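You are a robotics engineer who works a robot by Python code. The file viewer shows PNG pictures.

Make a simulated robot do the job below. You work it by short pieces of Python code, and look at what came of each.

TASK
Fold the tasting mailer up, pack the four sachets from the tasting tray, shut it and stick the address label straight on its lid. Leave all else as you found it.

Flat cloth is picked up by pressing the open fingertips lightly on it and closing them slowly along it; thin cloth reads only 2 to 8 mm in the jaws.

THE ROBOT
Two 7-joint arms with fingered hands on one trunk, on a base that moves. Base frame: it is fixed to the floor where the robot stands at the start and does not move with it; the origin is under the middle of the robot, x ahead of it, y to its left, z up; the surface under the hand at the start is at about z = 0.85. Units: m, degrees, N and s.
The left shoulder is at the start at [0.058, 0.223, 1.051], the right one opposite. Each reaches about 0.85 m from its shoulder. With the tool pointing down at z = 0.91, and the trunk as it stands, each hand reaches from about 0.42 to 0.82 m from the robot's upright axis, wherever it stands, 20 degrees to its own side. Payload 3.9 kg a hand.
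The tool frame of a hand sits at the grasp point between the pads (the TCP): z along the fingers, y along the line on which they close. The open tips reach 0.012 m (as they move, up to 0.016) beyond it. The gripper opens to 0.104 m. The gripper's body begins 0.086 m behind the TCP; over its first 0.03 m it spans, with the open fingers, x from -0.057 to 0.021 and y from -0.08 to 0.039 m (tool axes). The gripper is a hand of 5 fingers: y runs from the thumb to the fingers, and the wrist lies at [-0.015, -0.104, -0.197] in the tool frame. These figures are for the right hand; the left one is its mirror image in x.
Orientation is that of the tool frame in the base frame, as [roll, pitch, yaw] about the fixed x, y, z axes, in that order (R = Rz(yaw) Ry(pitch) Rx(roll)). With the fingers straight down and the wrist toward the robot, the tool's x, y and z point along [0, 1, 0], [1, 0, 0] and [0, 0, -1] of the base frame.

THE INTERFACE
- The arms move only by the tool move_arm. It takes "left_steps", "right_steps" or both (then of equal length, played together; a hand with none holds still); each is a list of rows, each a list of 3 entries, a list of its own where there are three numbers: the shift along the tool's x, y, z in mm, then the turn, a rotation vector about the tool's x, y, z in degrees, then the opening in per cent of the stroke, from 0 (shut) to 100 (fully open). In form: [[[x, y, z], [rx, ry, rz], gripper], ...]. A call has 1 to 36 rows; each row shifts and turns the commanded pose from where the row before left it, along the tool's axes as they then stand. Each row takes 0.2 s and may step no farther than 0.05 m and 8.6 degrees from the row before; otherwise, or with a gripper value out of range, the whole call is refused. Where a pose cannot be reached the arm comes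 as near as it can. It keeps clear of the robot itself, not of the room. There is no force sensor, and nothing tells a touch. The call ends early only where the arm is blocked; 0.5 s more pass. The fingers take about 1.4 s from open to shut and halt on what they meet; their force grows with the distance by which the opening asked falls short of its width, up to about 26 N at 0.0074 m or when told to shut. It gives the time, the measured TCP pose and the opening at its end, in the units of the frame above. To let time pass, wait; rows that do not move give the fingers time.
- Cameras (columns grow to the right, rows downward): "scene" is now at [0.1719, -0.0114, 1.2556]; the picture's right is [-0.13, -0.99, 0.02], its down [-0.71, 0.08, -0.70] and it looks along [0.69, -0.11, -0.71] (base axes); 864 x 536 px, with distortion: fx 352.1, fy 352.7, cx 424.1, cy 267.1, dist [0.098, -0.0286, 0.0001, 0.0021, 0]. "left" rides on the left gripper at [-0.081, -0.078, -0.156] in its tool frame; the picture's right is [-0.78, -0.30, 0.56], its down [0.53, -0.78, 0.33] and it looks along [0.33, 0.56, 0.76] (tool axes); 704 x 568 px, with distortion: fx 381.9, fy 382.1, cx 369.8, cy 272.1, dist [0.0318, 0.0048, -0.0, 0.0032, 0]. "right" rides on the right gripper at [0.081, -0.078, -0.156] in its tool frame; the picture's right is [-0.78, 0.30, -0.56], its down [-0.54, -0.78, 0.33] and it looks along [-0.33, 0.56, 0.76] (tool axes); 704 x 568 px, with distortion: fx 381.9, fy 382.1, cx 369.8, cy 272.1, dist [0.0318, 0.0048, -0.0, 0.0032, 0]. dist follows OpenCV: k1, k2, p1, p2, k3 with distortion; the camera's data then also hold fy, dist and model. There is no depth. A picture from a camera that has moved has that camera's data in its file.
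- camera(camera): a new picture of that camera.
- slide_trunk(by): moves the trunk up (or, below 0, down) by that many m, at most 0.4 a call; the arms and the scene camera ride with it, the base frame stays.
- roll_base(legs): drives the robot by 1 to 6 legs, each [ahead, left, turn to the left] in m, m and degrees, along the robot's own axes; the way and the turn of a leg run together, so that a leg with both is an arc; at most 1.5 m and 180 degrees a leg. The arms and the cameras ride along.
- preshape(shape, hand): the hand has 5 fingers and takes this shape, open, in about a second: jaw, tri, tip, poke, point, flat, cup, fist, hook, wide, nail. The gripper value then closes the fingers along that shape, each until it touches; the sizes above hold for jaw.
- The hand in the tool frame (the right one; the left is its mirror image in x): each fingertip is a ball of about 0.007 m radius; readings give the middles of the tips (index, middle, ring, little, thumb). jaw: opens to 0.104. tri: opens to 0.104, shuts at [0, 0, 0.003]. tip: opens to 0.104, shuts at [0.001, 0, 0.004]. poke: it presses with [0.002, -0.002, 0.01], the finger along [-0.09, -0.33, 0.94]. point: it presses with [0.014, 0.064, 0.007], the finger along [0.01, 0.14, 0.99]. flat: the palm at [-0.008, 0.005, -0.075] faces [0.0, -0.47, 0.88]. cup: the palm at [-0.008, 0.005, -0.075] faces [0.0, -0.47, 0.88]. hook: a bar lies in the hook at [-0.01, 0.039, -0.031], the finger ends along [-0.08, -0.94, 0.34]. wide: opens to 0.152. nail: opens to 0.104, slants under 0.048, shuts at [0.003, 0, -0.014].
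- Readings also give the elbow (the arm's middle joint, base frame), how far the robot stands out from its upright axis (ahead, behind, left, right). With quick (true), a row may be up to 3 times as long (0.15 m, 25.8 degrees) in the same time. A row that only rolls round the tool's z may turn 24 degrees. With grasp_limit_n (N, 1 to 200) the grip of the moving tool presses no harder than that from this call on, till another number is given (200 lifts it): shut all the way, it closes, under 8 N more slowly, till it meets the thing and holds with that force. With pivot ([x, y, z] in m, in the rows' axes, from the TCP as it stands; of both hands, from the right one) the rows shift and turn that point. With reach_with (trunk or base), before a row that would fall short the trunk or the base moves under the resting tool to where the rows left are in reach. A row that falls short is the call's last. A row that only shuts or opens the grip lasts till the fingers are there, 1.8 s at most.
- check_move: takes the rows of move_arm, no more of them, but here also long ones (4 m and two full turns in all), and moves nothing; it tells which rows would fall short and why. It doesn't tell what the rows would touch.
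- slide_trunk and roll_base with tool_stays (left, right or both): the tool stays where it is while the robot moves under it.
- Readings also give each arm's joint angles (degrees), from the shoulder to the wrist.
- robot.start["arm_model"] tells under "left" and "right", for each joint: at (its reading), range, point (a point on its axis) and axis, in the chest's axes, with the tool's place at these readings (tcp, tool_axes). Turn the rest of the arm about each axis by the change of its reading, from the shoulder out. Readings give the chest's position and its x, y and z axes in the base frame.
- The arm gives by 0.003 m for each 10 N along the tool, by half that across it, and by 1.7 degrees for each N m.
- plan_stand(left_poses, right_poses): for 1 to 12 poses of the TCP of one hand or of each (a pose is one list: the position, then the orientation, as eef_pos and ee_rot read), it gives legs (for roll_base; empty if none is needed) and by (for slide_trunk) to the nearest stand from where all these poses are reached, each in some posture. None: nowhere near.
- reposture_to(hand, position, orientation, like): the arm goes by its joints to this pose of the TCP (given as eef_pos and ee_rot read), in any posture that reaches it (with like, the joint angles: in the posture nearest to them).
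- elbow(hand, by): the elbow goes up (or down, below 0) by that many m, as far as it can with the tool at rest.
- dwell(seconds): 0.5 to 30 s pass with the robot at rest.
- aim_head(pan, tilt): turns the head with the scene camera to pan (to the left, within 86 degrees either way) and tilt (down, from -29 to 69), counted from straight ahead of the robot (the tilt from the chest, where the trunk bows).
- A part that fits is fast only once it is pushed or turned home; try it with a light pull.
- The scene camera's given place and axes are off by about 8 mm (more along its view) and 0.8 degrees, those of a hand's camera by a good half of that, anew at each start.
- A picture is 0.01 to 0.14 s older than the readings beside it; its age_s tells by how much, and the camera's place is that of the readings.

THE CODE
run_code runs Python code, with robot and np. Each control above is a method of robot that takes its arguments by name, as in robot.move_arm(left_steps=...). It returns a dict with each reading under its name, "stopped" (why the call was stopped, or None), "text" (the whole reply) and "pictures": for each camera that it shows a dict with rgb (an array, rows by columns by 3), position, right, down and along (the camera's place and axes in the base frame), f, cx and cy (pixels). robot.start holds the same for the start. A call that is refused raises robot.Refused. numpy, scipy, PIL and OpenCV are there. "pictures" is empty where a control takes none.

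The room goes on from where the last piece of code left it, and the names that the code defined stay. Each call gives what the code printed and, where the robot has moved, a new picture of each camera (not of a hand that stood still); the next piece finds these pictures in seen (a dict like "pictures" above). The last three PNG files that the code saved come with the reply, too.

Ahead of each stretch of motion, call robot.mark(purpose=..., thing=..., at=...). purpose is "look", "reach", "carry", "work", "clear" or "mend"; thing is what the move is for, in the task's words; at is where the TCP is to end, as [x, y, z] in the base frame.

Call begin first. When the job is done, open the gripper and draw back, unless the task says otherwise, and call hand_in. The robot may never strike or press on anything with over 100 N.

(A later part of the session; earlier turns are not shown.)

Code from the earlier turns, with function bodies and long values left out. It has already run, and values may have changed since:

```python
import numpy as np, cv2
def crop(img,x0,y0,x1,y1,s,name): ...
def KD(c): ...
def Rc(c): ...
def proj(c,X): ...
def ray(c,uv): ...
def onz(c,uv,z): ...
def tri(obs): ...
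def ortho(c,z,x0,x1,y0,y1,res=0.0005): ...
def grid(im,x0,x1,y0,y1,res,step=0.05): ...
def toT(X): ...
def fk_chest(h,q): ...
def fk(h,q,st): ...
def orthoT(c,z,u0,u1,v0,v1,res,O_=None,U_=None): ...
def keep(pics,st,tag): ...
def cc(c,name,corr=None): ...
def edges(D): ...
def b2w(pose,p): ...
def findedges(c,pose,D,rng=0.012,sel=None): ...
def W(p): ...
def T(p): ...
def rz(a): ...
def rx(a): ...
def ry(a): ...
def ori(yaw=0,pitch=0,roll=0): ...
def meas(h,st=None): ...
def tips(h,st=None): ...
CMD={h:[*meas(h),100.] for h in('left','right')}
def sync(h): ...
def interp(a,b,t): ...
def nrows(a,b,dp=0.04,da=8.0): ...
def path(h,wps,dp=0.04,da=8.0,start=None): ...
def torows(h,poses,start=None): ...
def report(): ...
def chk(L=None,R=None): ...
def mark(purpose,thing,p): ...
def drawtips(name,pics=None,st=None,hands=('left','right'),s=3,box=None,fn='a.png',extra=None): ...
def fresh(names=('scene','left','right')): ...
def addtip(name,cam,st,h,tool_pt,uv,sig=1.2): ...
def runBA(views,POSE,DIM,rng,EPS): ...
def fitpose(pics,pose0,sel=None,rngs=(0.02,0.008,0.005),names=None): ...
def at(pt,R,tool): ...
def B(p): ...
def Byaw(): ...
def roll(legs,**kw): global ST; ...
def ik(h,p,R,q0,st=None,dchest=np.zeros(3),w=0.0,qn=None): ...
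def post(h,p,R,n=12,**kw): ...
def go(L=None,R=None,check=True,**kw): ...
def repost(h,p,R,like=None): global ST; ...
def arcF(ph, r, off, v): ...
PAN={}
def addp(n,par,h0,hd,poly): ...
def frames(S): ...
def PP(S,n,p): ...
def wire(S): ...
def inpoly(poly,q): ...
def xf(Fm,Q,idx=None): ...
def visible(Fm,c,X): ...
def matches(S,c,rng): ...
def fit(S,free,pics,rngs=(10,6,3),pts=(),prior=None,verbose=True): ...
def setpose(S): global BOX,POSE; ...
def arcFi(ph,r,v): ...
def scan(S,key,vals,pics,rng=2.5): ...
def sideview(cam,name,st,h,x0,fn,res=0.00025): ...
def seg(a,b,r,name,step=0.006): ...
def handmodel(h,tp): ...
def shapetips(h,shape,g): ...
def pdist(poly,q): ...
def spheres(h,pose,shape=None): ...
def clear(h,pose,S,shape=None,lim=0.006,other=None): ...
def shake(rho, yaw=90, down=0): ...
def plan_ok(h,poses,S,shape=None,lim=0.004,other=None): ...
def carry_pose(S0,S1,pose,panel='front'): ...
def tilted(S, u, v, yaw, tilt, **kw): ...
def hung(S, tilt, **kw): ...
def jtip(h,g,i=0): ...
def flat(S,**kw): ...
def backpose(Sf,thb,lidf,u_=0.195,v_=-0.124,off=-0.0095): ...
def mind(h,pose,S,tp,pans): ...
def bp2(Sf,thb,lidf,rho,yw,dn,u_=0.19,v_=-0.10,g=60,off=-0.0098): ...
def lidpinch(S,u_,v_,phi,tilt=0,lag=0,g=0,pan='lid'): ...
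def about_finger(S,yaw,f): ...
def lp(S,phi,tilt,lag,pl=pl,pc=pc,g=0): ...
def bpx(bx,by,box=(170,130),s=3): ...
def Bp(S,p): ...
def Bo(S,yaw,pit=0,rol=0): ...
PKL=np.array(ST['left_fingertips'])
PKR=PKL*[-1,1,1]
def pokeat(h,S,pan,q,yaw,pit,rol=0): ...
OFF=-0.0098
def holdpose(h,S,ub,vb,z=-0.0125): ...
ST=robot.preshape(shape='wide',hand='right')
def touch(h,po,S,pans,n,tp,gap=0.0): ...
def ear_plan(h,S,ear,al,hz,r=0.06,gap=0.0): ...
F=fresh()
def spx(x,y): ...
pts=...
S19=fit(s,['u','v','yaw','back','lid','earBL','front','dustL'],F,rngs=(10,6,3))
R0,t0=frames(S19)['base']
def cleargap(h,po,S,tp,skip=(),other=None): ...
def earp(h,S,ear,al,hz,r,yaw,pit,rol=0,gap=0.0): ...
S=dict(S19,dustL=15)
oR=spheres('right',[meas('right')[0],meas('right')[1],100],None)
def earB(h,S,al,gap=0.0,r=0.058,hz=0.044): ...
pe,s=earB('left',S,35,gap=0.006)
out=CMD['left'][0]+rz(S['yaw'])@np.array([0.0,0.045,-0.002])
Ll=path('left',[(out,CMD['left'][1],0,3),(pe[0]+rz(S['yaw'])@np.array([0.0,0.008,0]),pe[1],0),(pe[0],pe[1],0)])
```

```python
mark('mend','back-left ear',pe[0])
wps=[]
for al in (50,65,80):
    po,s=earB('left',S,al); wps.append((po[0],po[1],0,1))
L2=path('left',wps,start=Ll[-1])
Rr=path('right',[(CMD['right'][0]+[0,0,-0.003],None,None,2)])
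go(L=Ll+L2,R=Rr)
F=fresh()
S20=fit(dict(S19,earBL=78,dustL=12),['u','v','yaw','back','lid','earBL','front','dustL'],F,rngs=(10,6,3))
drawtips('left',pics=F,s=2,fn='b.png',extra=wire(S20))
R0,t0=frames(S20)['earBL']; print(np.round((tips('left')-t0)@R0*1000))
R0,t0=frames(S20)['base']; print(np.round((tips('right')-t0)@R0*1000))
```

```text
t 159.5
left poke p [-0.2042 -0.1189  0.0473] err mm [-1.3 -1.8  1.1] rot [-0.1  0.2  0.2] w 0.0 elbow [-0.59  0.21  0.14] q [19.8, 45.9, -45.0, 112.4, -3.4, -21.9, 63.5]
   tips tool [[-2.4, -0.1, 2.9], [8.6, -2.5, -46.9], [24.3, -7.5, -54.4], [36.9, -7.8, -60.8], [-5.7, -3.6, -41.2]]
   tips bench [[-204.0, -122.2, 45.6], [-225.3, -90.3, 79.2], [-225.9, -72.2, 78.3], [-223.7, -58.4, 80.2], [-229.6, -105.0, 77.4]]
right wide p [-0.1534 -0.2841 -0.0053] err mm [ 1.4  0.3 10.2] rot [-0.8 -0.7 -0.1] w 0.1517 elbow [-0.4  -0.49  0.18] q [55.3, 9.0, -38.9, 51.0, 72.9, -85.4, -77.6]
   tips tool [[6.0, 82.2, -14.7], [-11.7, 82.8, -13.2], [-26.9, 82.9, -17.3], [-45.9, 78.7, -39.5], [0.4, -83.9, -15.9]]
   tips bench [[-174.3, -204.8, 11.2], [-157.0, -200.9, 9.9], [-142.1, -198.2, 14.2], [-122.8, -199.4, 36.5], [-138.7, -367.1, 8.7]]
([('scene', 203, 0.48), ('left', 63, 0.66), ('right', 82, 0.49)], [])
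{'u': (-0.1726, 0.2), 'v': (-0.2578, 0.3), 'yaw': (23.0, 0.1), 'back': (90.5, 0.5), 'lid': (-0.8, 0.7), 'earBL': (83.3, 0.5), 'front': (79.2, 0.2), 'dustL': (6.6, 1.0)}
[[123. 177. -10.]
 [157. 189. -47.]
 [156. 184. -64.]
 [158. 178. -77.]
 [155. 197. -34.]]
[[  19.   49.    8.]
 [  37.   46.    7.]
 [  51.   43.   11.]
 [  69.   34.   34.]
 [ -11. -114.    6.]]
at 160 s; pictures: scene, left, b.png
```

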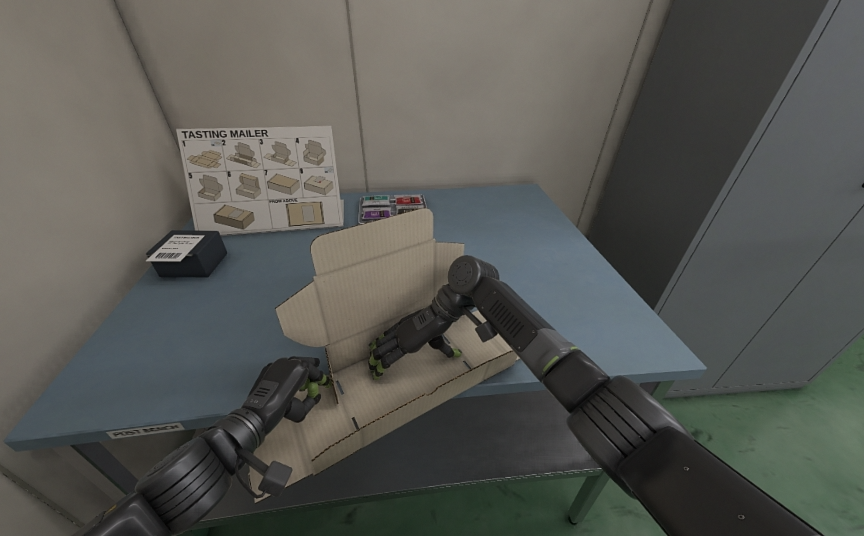

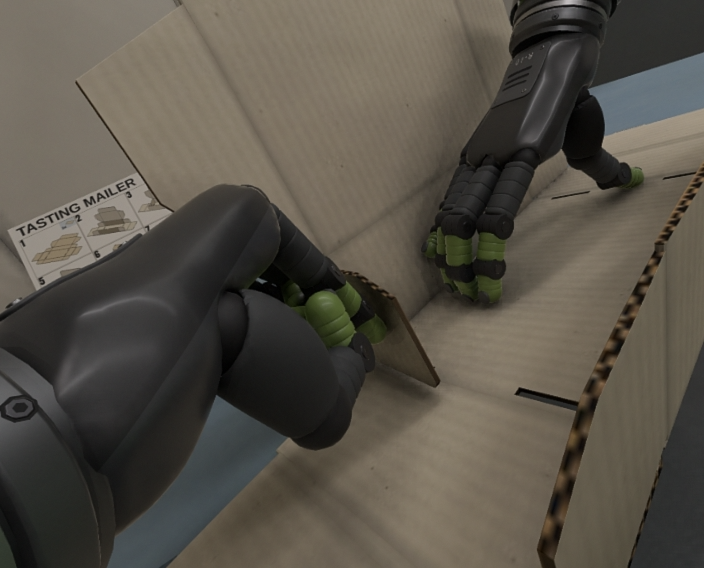

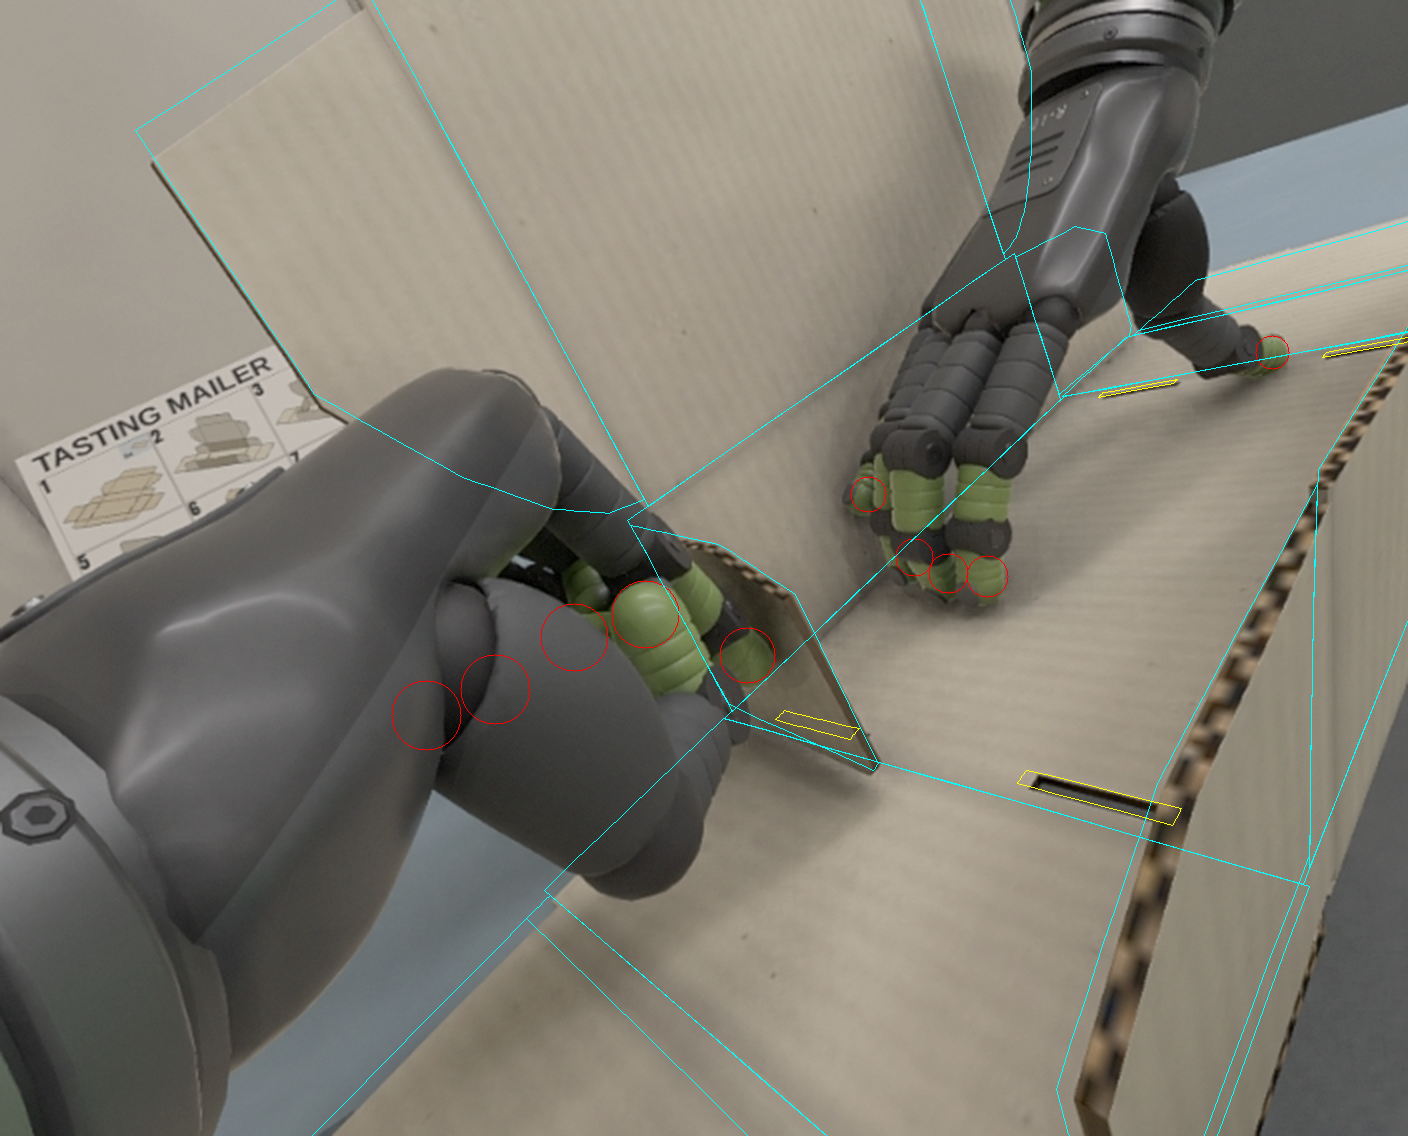

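```python
S=dict(S20); oR=spheres('right',[meas('right')[0],meas('right')[1],100],None)
wps=[]
for al in (95,110,120,127):
    po,s=earB('left',S,al); wps.append((po[0],po[1],0,1))
back=[earB('left',S,al)[0] for al in (105,82)]+[earB('left',S,66,r=0.075,hz=0.05)[0]]
Ll=path('left',wps)+[po]*4
Ll+=path('left',[(b[0],b[1],0) for b in back],start=po)
mark('work','back-left ear',po[0])
go(L=Ll)
F=fresh()
S21=fit(dict(S20,earBL=78),['u','v','yaw','back','lid','earBL','front','dustL'],F,rngs=(10,6,3))
drawtips('left',pics=F,s=2,fn='b.png',extra=wire(S21))
S=dict(S21)
for al in (0,30,60,90,130):
    res=[]
    for yaw in (-20,-40,-60,-80,-100):
        for pit in (15,25,35):
            for rol in (-15,0,15,30):
                po,s=earp('left',S,'earFL',al,0.048,0.056,yaw,pit,rol)
                q,e,el,wr,m=ik('left',po[0],po[1],np.array(ST['left_joint angles']))
                if m>8 and e<1: res.append((cleargap('left',po,s,PKL,[('index3','earFL'),('index2','earFL'),('index1','earFL')],oR),float(mind('left',po,s,PKL,['earFL'])[0].round(4)),yaw,pit,rol,round(m)))
    res.sort(key=lambda x:-(min(x[0][0],18)+1500*min(x[1],0))); print(al); [print('   ',r) for r in res[:6]]
```

```text
t 162.7
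left poke p [-0.2224 -0.101   0.0549] err mm [-1.7 -0.3  1. ] rot [-0.3  0.2  0.2] w 0.0 elbow [-0.6   0.24  0.17] q [20.0, 53.3, -45.7, 113.3, 5.4, -12.6, 60.7]
   tips tool [[-2.4, -0.1, 2.9], [8.6, -2.5, -46.9], [24.3, -7.5, -54.4], [36.9, -7.8, -60.8], [-5.7, -3.6, -41.2]]
   tips bench [[-222.5, -104.4, 53.3], [-240.1, -69.4, 86.0], [-238.8, -51.4, 84.5], [-235.2, -37.8, 85.9], [-246.0, -83.7, 84.7]]
right wide p [-0.1535 -0.2838 -0.0052] err mm [ 1.2  0.7 10.3] rot [-0.9 -0.7 -0.2] w 0.1516 elbow [-0.41 -0.5   0.18] q [55.3, 9.0, -38.9, 51.0, 73.0, -85.5, -77.7]
   tips tool [[6.0, 82.2, -14.7], [-11.7, 82.8, -13.2], [-26.9, 82.9, -17.3], [-45.7, 78.3, -39.2], [0.4, -83.9, -15.9]]
   tips bench [[-174.5, -204.5, 11.4], [-157.2, -200.6, 10.2], [-142.4, -197.8, 14.4], [-123.2, -199.5, 36.5], [-138.7, -366.7, 8.6]]
([('scene', 201, 0.69), ('left', 69, 0.59), ('right', 69, 0.64)], [])
{'u': (-0.1725, 0.3), 'v': (-0.2567, 0.3), 'yaw': (22.5, 0.1), 'back': (90.2, 0.5), 'lid': (0.0, 0.6), 'earBL': (89.1, 0.5), 'front': (78.4, 0.2), 'dustL': (7.5, 1.1)}
0
    ((14, 'middle2|earFL'), -0.0, -80, 35, 30, 10)
    ((13, 'middle2|earFL'), -0.0, -60, 35, 30, 8)
    ((11, 'thumb2|earFL'), -0.0005, -80, 35, 15, 14)
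    ((9, 'thumb2|earFL'), -0.0, -100, 15, 30, 11)
    ((9, 'thumb2|earFL'), -0.0, -100, 35, 30, 18)
    ((12, 'middle2|earFL'), -0.0021, -40, 35, 30, 13)
30
    ((15, 'middle1|earFL'), -0.0, -100, 35, 30, 21)
    ((14, 'middle1|earFL'), -0.0006, -80, 35, 30, 13)
    ((12, 'middle2|earFL'), -0.0, -100, 25, 30, 17)
    ((12, 'middle2|earFL'), -0.0007, -100, 35, 15, 29)
    ((14, 'middle2|earFL'), -0.0023, -80, 35, 15, 17)
    ((10, 'middle2|earFL'), -0.0, -100, 15, 30, 15)
60
    ((20, 'middle1|earFL'), -0.0027, -20, 35, -15, 13)
    ((15, 'middle1|earFL'), -0.0008, -100, 35, 30, 25)
    ((18, 'middle2|earFL'), -0.0039, -40, 35, -15, 17)
    ((15, 'middle2|earFL'), -0.002, -100, 35, 15, 33)
    ((19, 'middle2|earFL'), -0.0046, -20, 35, 0, 14)
    ((18, 'middle1|earFL'), -0.0047, -20, 25, -15, 12)
90
    ((22, 'thumb2|earFL'), -0.0006, -40, 35, -15, 20)
    ((20, 'middle1|earFL'), -0.0018, -60, 35, -15, 30)
    ((20, 'middle1|earFL'), -0.0023, -40, 25, -15, 20)
    ((14, 'thumb2|earFL'), 0.0, -20, 35, -15, 17)
    ((18, 'middle2|earFL'), -0.0028, -100, 35, 15, 37)
    ((20, 'middle2|earFL'), -0.0032, -60, 35, 0, 22)
130
    ((20, 'little2|earBL'), -0.0004, -80, 25, -15, 44)
    ((17, 'little2|earBL'), 0.0, -80, 35, -15, 34)
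    ((19, 'thumb2|earFL'), -0.0008, -80, 35, 0, 34)
    ((22, 'middle1|earFL'), -0.0011, -100, 35, 0, 49)
    ((16, 'thumb2|earFL'), 0.0, -60, 25, -15, 31)
    ((16, 'thumb2|earFL'), 0.0, -60, 35, -15, 32)
at 163 s; pictures: scene, left, b.png
```

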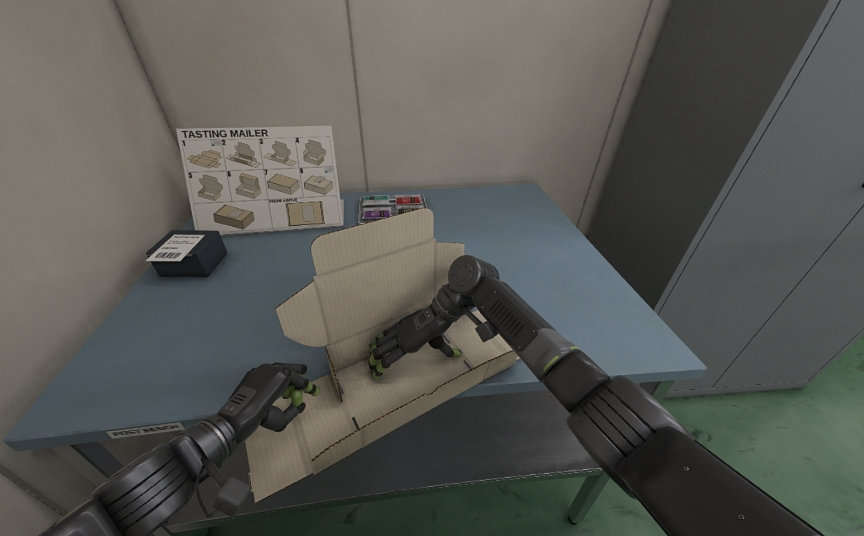

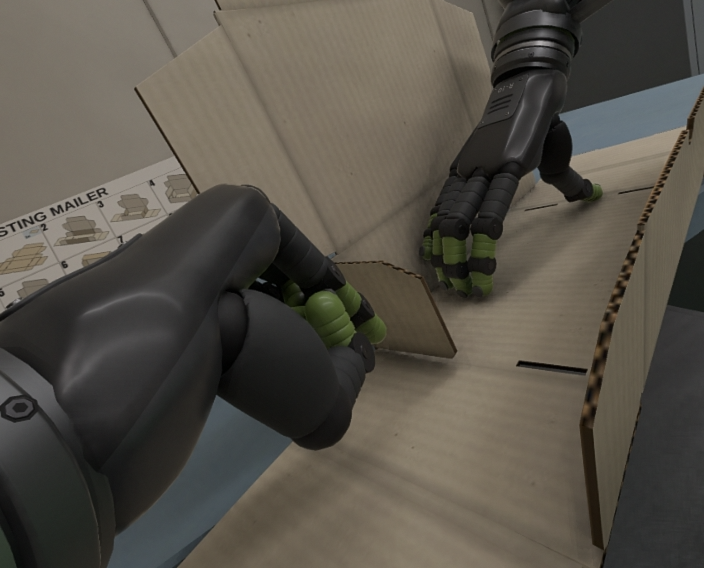

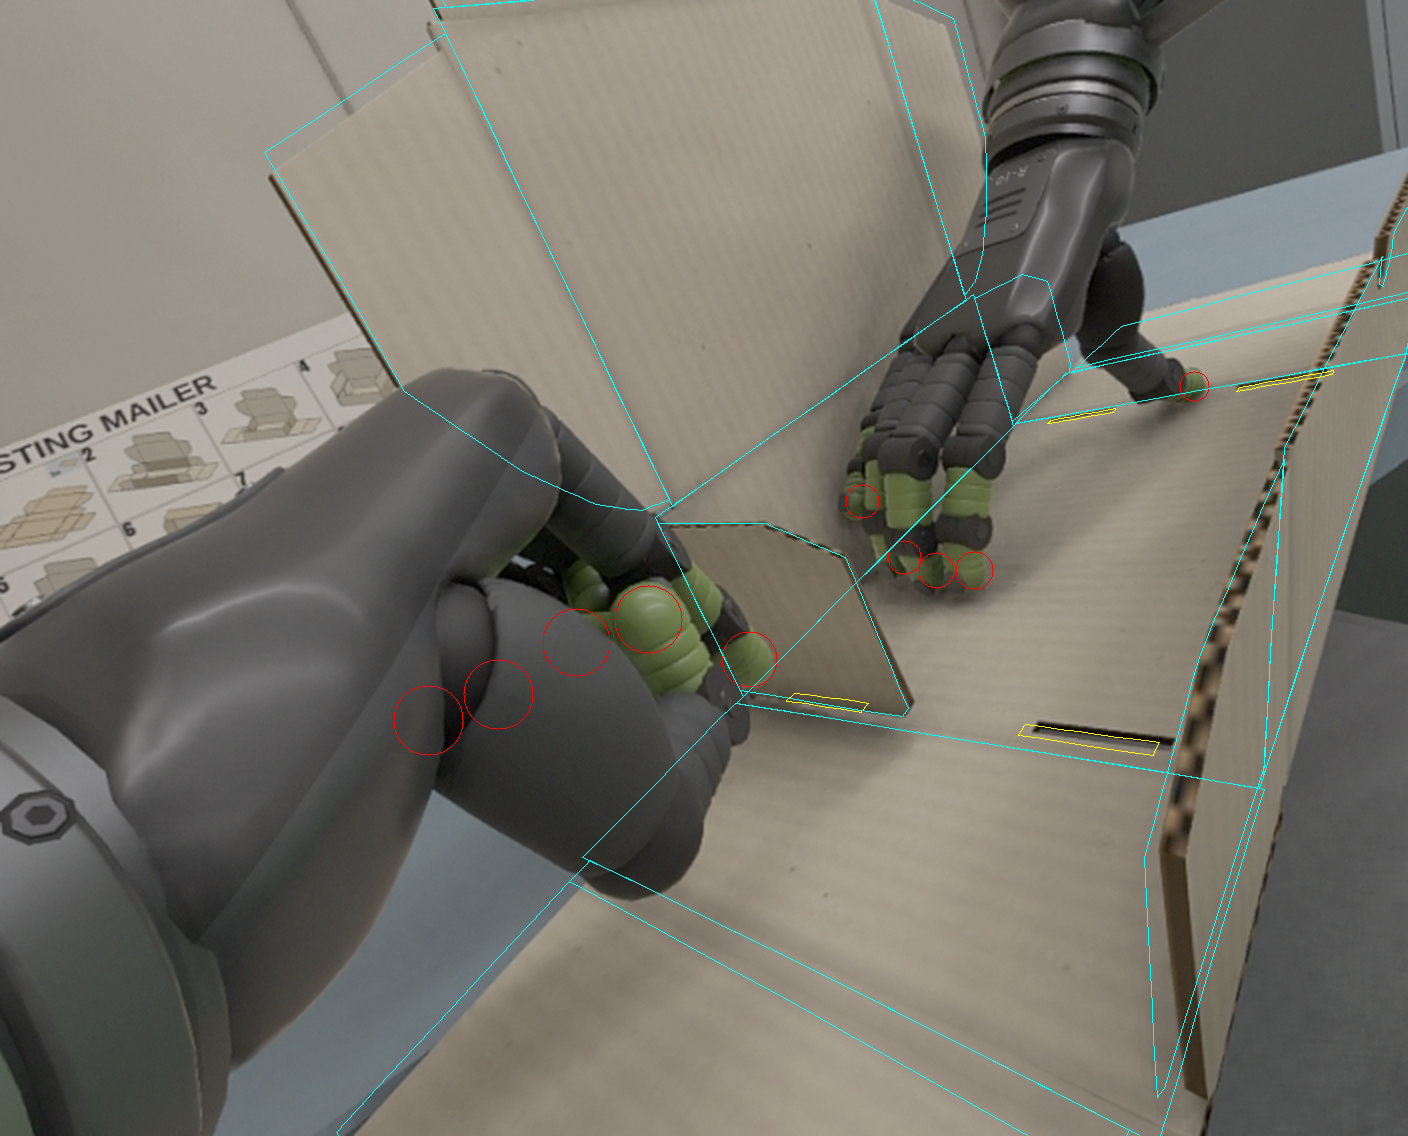

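```python
def earF(h,S,al,gap=0.0,r=0.056,hz=0.046):
    ear='earFL' if h=='left' else 'earFR'; tp=PKL if h=='left' else PKR
    po,s=earp(h,S,ear,al,hz,r,np.interp(al,[0,60,125],[-70,-66,-70]),np.interp(al,[0,125],[35,32]),np.interp(al,[0,30,60,90,125],[20,15,5,-5,-10]),0.006)
    return touch(h,po,s,[ear],-frames(s)[ear][0][:,2],tp,gap),s
S=dict(S21)
p0_,_=earF('left',S,0,gap=0.010)
Rm=interp(CMD['left'],p0_,0.5)[1]
wps=[(Bp(S,[-0.045,0.215,0.065]),Rm,0),(Bp(S,[-0.108,0.222,0.055]),p0_[1],0),(p0_[0],p0_[1],0)]
La=path('left',wps); plan_ok('left',La,S,PKL,0.006)
wps=[]; q=np.array(ST['left_joint angles'])
for al,fr in ((0,88),(20,91),(40,91),(60,91)):
    po,s=earF('left',dict(S,front=fr),al); wps.append((po[0],po[1],0,1))
    q,e,el,wr,m=ik('left',po[0],po[1],q); print(al,np.round(po[0],3),np.round(q),round(m),cleargap('left',po,s,PKL,[('index3','earFL'),('index2','earFL'),('index1','earFL')],oR))
Lb=path('left',wps,start=La[-1])
mark('work','front-left ear',po[0])
go(L=La+Lb)
F=fresh()
S22=fit(dict(S,earFL=60,front=91),['u','v','yaw','back','earBL','earFL','front'],F,rngs=(10,6,3))
drawtips('left',pics=F,s=2,fn='b.png',extra=wire(S22))
R0,t0=frames(S22)['earFL']; print(np.round((tips('left')-t0)@R0*1000))
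```

```text
0 [-0.324 -0.126  0.052] [  8.  54. -50. 134. -22. -35.  47.] 10 (13, 'middle1|earFL')
20 [-0.303 -0.117  0.052] [ 11.  55. -48. 131. -13. -32.  45.] 13 (13, 'middle1|earFL')
40 [-0.285 -0.116  0.052] [ 15.  55. -47. 127.  -1. -28.  40.] 17 (14, 'middle1|earFL')
60 [-0.267 -0.12   0.051] [ 21.  55. -49. 122.  14. -23.  33.] 22 (16, 'middle1|earFL')
t 165.4
left poke p [-0.2683 -0.1197  0.0518] err mm [-1.6  0.4  0.7] rot [-0.2  0.3 -0. ] w 0.0 elbow [-0.6   0.25  0.18] q [22.3, 56.1, -51.6, 123.4, 8.7, -23.4, 39.5]
   tips tool [[-3.2, -2.2, 1.5], [8.6, -2.5, -46.9], [24.3, -7.5, -54.4], [36.9, -7.8, -60.8], [-5.4, -2.8, -41.0]]
   tips bench [[-271.0, -121.3, 49.1], [-286.0, -97.0, 89.9], [-282.4, -79.9, 94.5], [-277.3, -68.1, 100.6], [-292.6, -109.3, 83.8]]
right wide p [-0.1524 -0.2829 -0.0057] err mm [2.3 1.5 9.8] rot [-0.8 -0.7 -0.1] w 0.1522 elbow [-0.4  -0.49  0.18] q [55.3, 8.9, -39.0, 50.9, 72.9, -85.4, -77.7]
   tips tool [[6.0, 82.2, -14.7], [-10.6, 82.2, -13.7], [-26.9, 82.9, -17.3], [-46.1, 77.8, -37.8], [0.4, -83.9, -15.9]]
   tips bench [[-173.3, -203.6, 10.8], [-157.0, -200.5, 10.0], [-141.1, -197.0, 13.8], [-121.5, -199.0, 34.4], [-137.8, -365.9, 8.3]]
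([('scene', 222, 0.59), ('left', 178, 0.55), ('right', 83, 0.72)], [])
{'u': (-0.1739, 0.2), 'v': (-0.2587, 0.2), 'yaw': (23.2, 0.1), 'back': (89.4, 0.2), 'earBL': (89.6, 0.7), 'earFL': (54.1, 0.8), 'front': (89.1, 0.2)}
[[-125.  183.   -9.]
 [-166.  197.  -34.]
 [-171.  213.  -40.]
 [-177.  226.  -41.]
 [-160.  183.  -33.]]
at 166 s; pictures: scene, left, b.png
```

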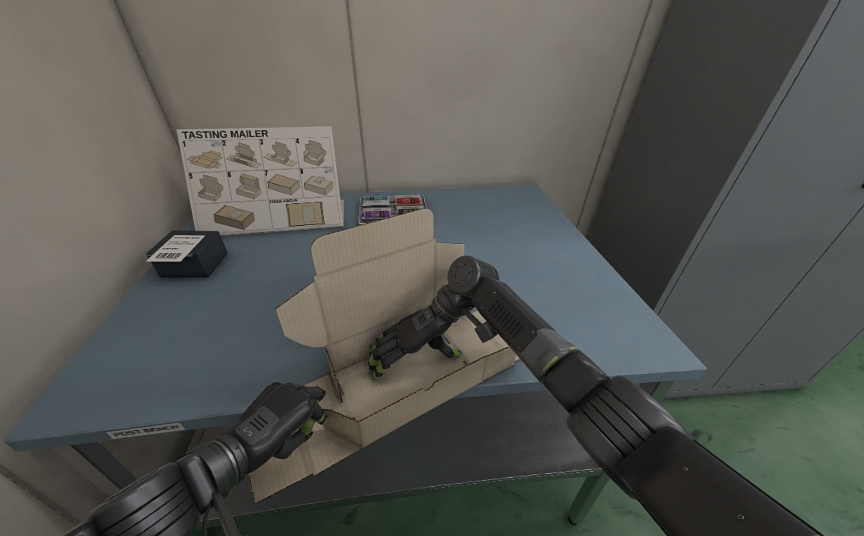

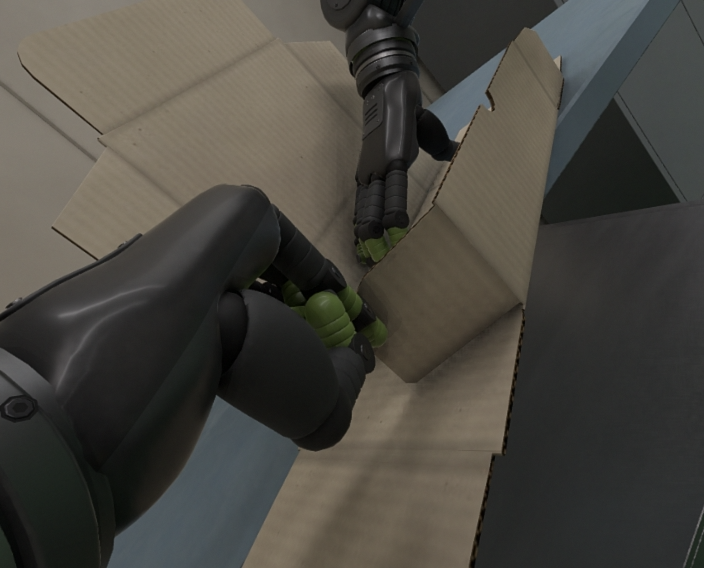

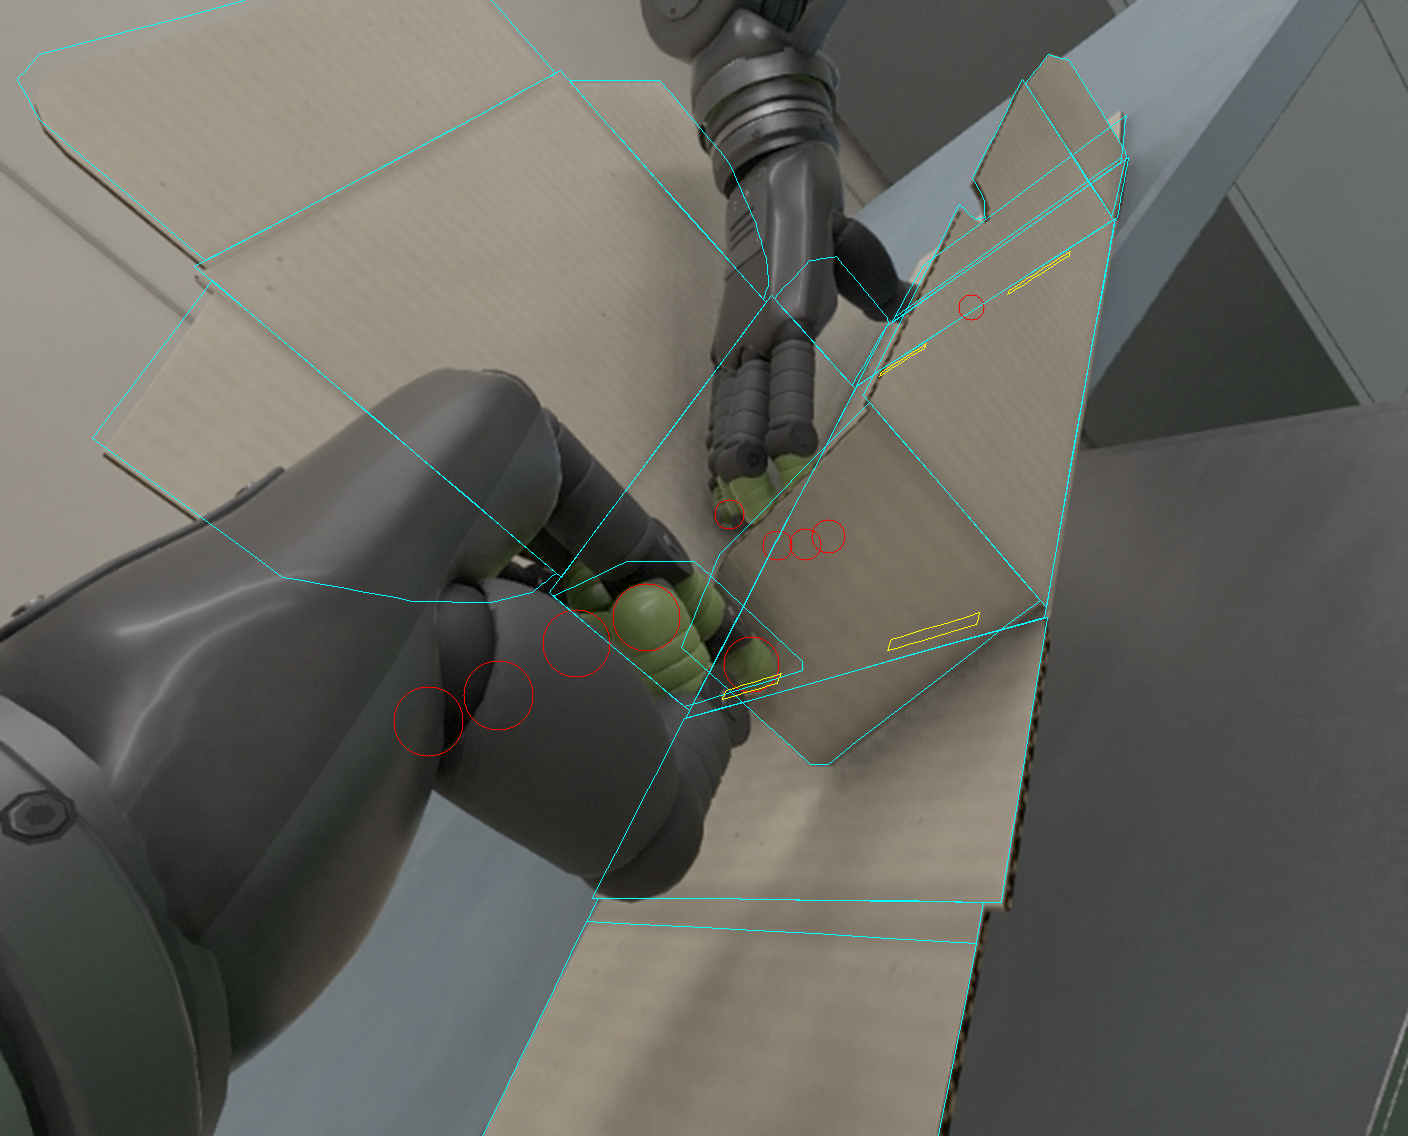

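```python
S=dict(S22)
wps=[]
for al in (78,95,110,120,127):
    po,s=earF('left',dict(S,front=89),al,r=0.054); wps.append((po[0],po[1],0,1))
    print(al,cleargap('left',po,s,PKL,[('index3','earFL'),('index2','earFL'),('index1','earFL')],oR))
back=[earF('left',S,al,r=r_)[0] for al,r_ in ((105,0.056),(82,0.058),(68,0.062))]
Ll=path('left',wps)+[po]*4
Ll+=path('left',[(b[0],b[1],0) for b in back],start=po)
mark('work','front-left ear',po[0])
go(L=Ll)
F=fresh()
S23=fit(dict(S22,earFL=84),['u','v','yaw','back','lid','earBL','earFL','front','dustL'],F,rngs=(10,6,3))
drawtips('left',pics=F,s=2,fn='b.png',extra=wire(S23))
```

```text
78 (17, 'middle1|earFL')
95 (19, 'middle1|earFL')
110 (14, 'ring1|earBL')
120 (13, 'ring2|earBL')
127 (12, 'ring2|earBL')
t 168.4
left poke p [-0.2603 -0.1231  0.0534] err mm [-0.2 -0.1  0.9] rot [-0.3  0.1  0. ] w 0.0 elbow [-0.59  0.25  0.19] q [26.5, 56.3, -54.2, 121.2, 15.3, -21.2, 37.1]
   tips tool [[-1.6, 0.4, 3.6], [8.6, -2.5, -46.9], [24.3, -7.5, -54.4], [36.9, -7.8, -60.8], [-6.0, -2.2, -41.7]]
   tips bench [[-259.6, -125.7, 50.6], [-276.4, -98.9, 91.3], [-272.1, -81.8, 95.4], [-266.7, -70.0, 101.0], [-283.7, -111.7, 86.6]]
right wide p [-0.1527 -0.2831 -0.0056] err mm [2.1 1.3 9.9] rot [-0.9 -0.7 -0.1] w 0.1521 elbow [-0.4  -0.49  0.18] q [55.3, 8.9, -38.9, 50.8, 73.0, -85.4, -77.8]
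   tips tool [[6.0, 82.2, -14.7], [-11.1, 83.1, -13.2], [-26.9, 82.9, -17.3], [-45.2, 77.3, -38.1], [0.4, -83.9, -15.9]]
   tips bench [[-173.6, -203.8, 11.0], [-156.9, -199.8, 9.8], [-141.4, -197.2, 14.0], [-122.5, -200.0, 34.9], [-138.0, -366.1, 8.2]]
([('scene', 190, 0.7), ('left', 131, 0.69), ('right', 86, 0.84)], [])
{'u': (-0.1734, 0.3), 'v': (-0.2587, 0.3), 'yaw': (22.9, 0.1), 'back': (90.1, 0.6), 'lid': (-0.5, 0.8), 'earBL': (88.3, 0.6), 'earFL': (81.8, 0.6), 'front': (87.8, 0.2), 'dustL': (7.7, 1.3)}
at 168 s; pictures: scene, left, b.png
```

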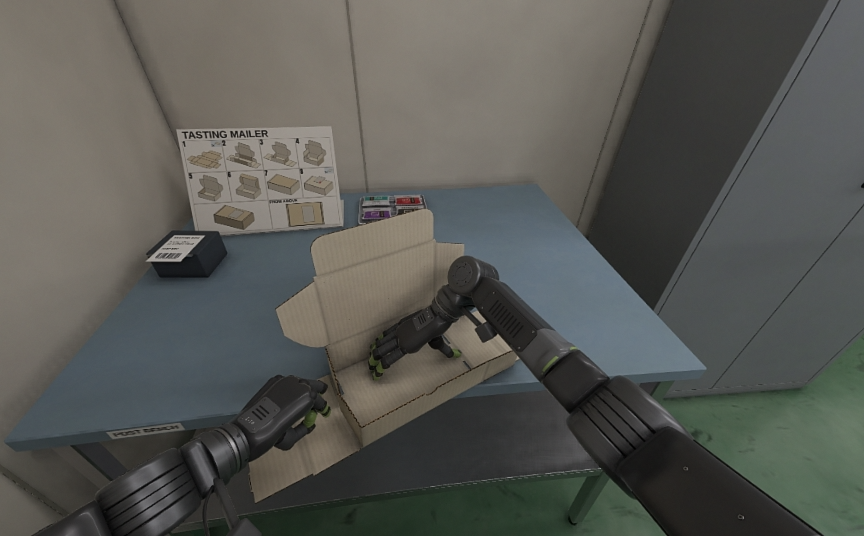

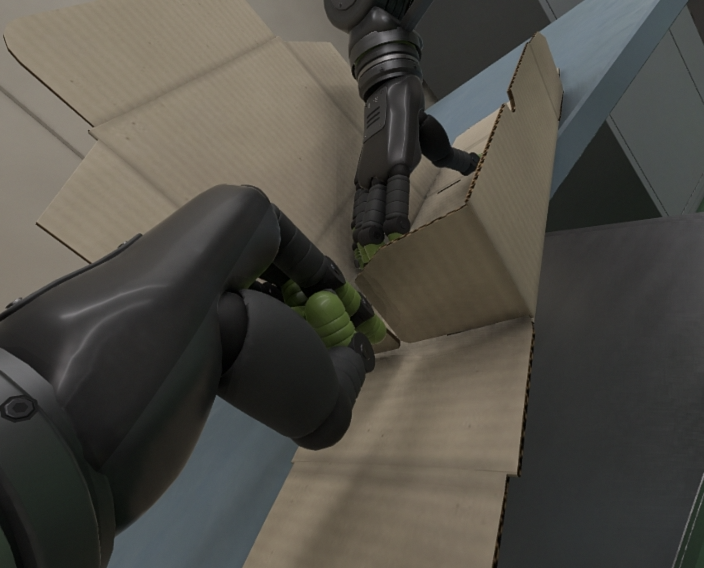

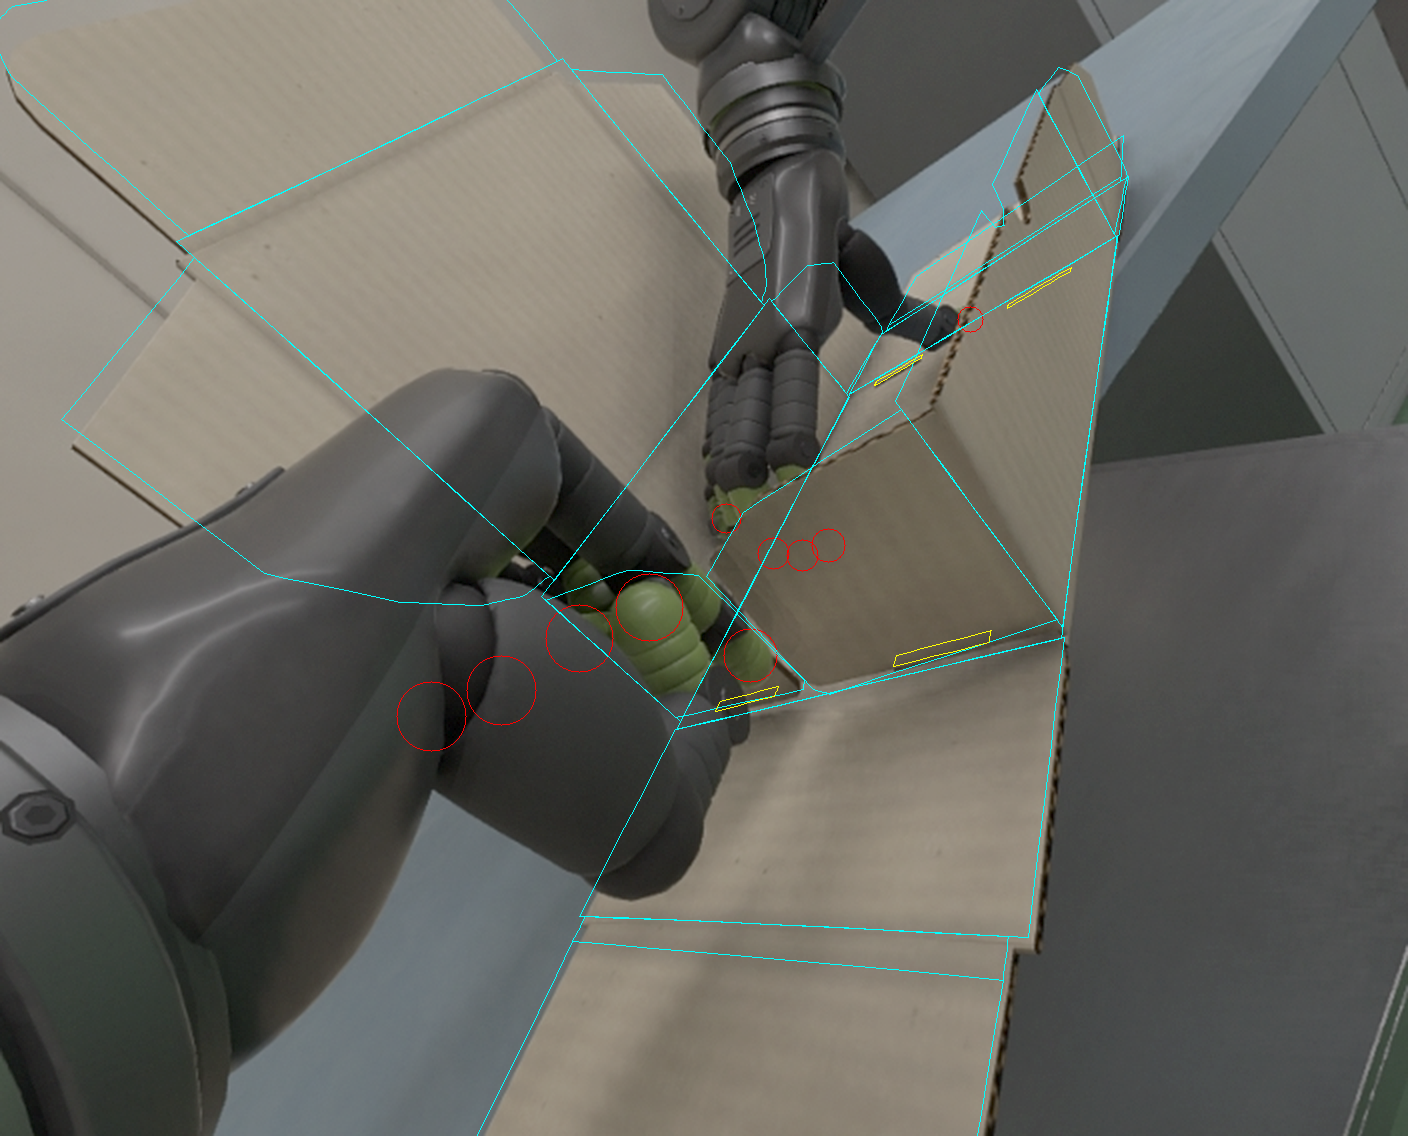

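```python
pts=[('left','front',(-0.1546,0.1205),np.array([467,204.]))]
s=fit(dict(S23,front=81),['front'],F,rngs=(0,),pts=pts)
S23=fit(s,['u','v','yaw','back','lid','earBL','earFL','front','dustL'],F,rngs=(4,3))
drawtips('left',pics=F,s=3,box=(300,0,650,420),fn='b.png',extra=wire(S23))
drawtips('right',pics=F,s=3,box=(150,0,704,330),fn='a.png',extra=wire(S23))
```

```text
([], [[-3.9, -10.3]])
{'front': (81.8, 0.5)}
([('scene', 220, 0.55), ('left', 155, 0.59), ('right', 76, 0.8)], [])
{'u': (-0.1734, 0.2), 'v': (-0.2589, 0.3), 'yaw': (22.9, 0.1), 'back': (90.0, 0.5), 'lid': (-0.2, 0.7), 'earBL': (88.5, 0.6), 'earFL': (81.0, 0.7), 'front': (80.9, 0.3), 'dustL': (7.6, 1.3)}
at 168 s; pictures: b.png, a.png
```

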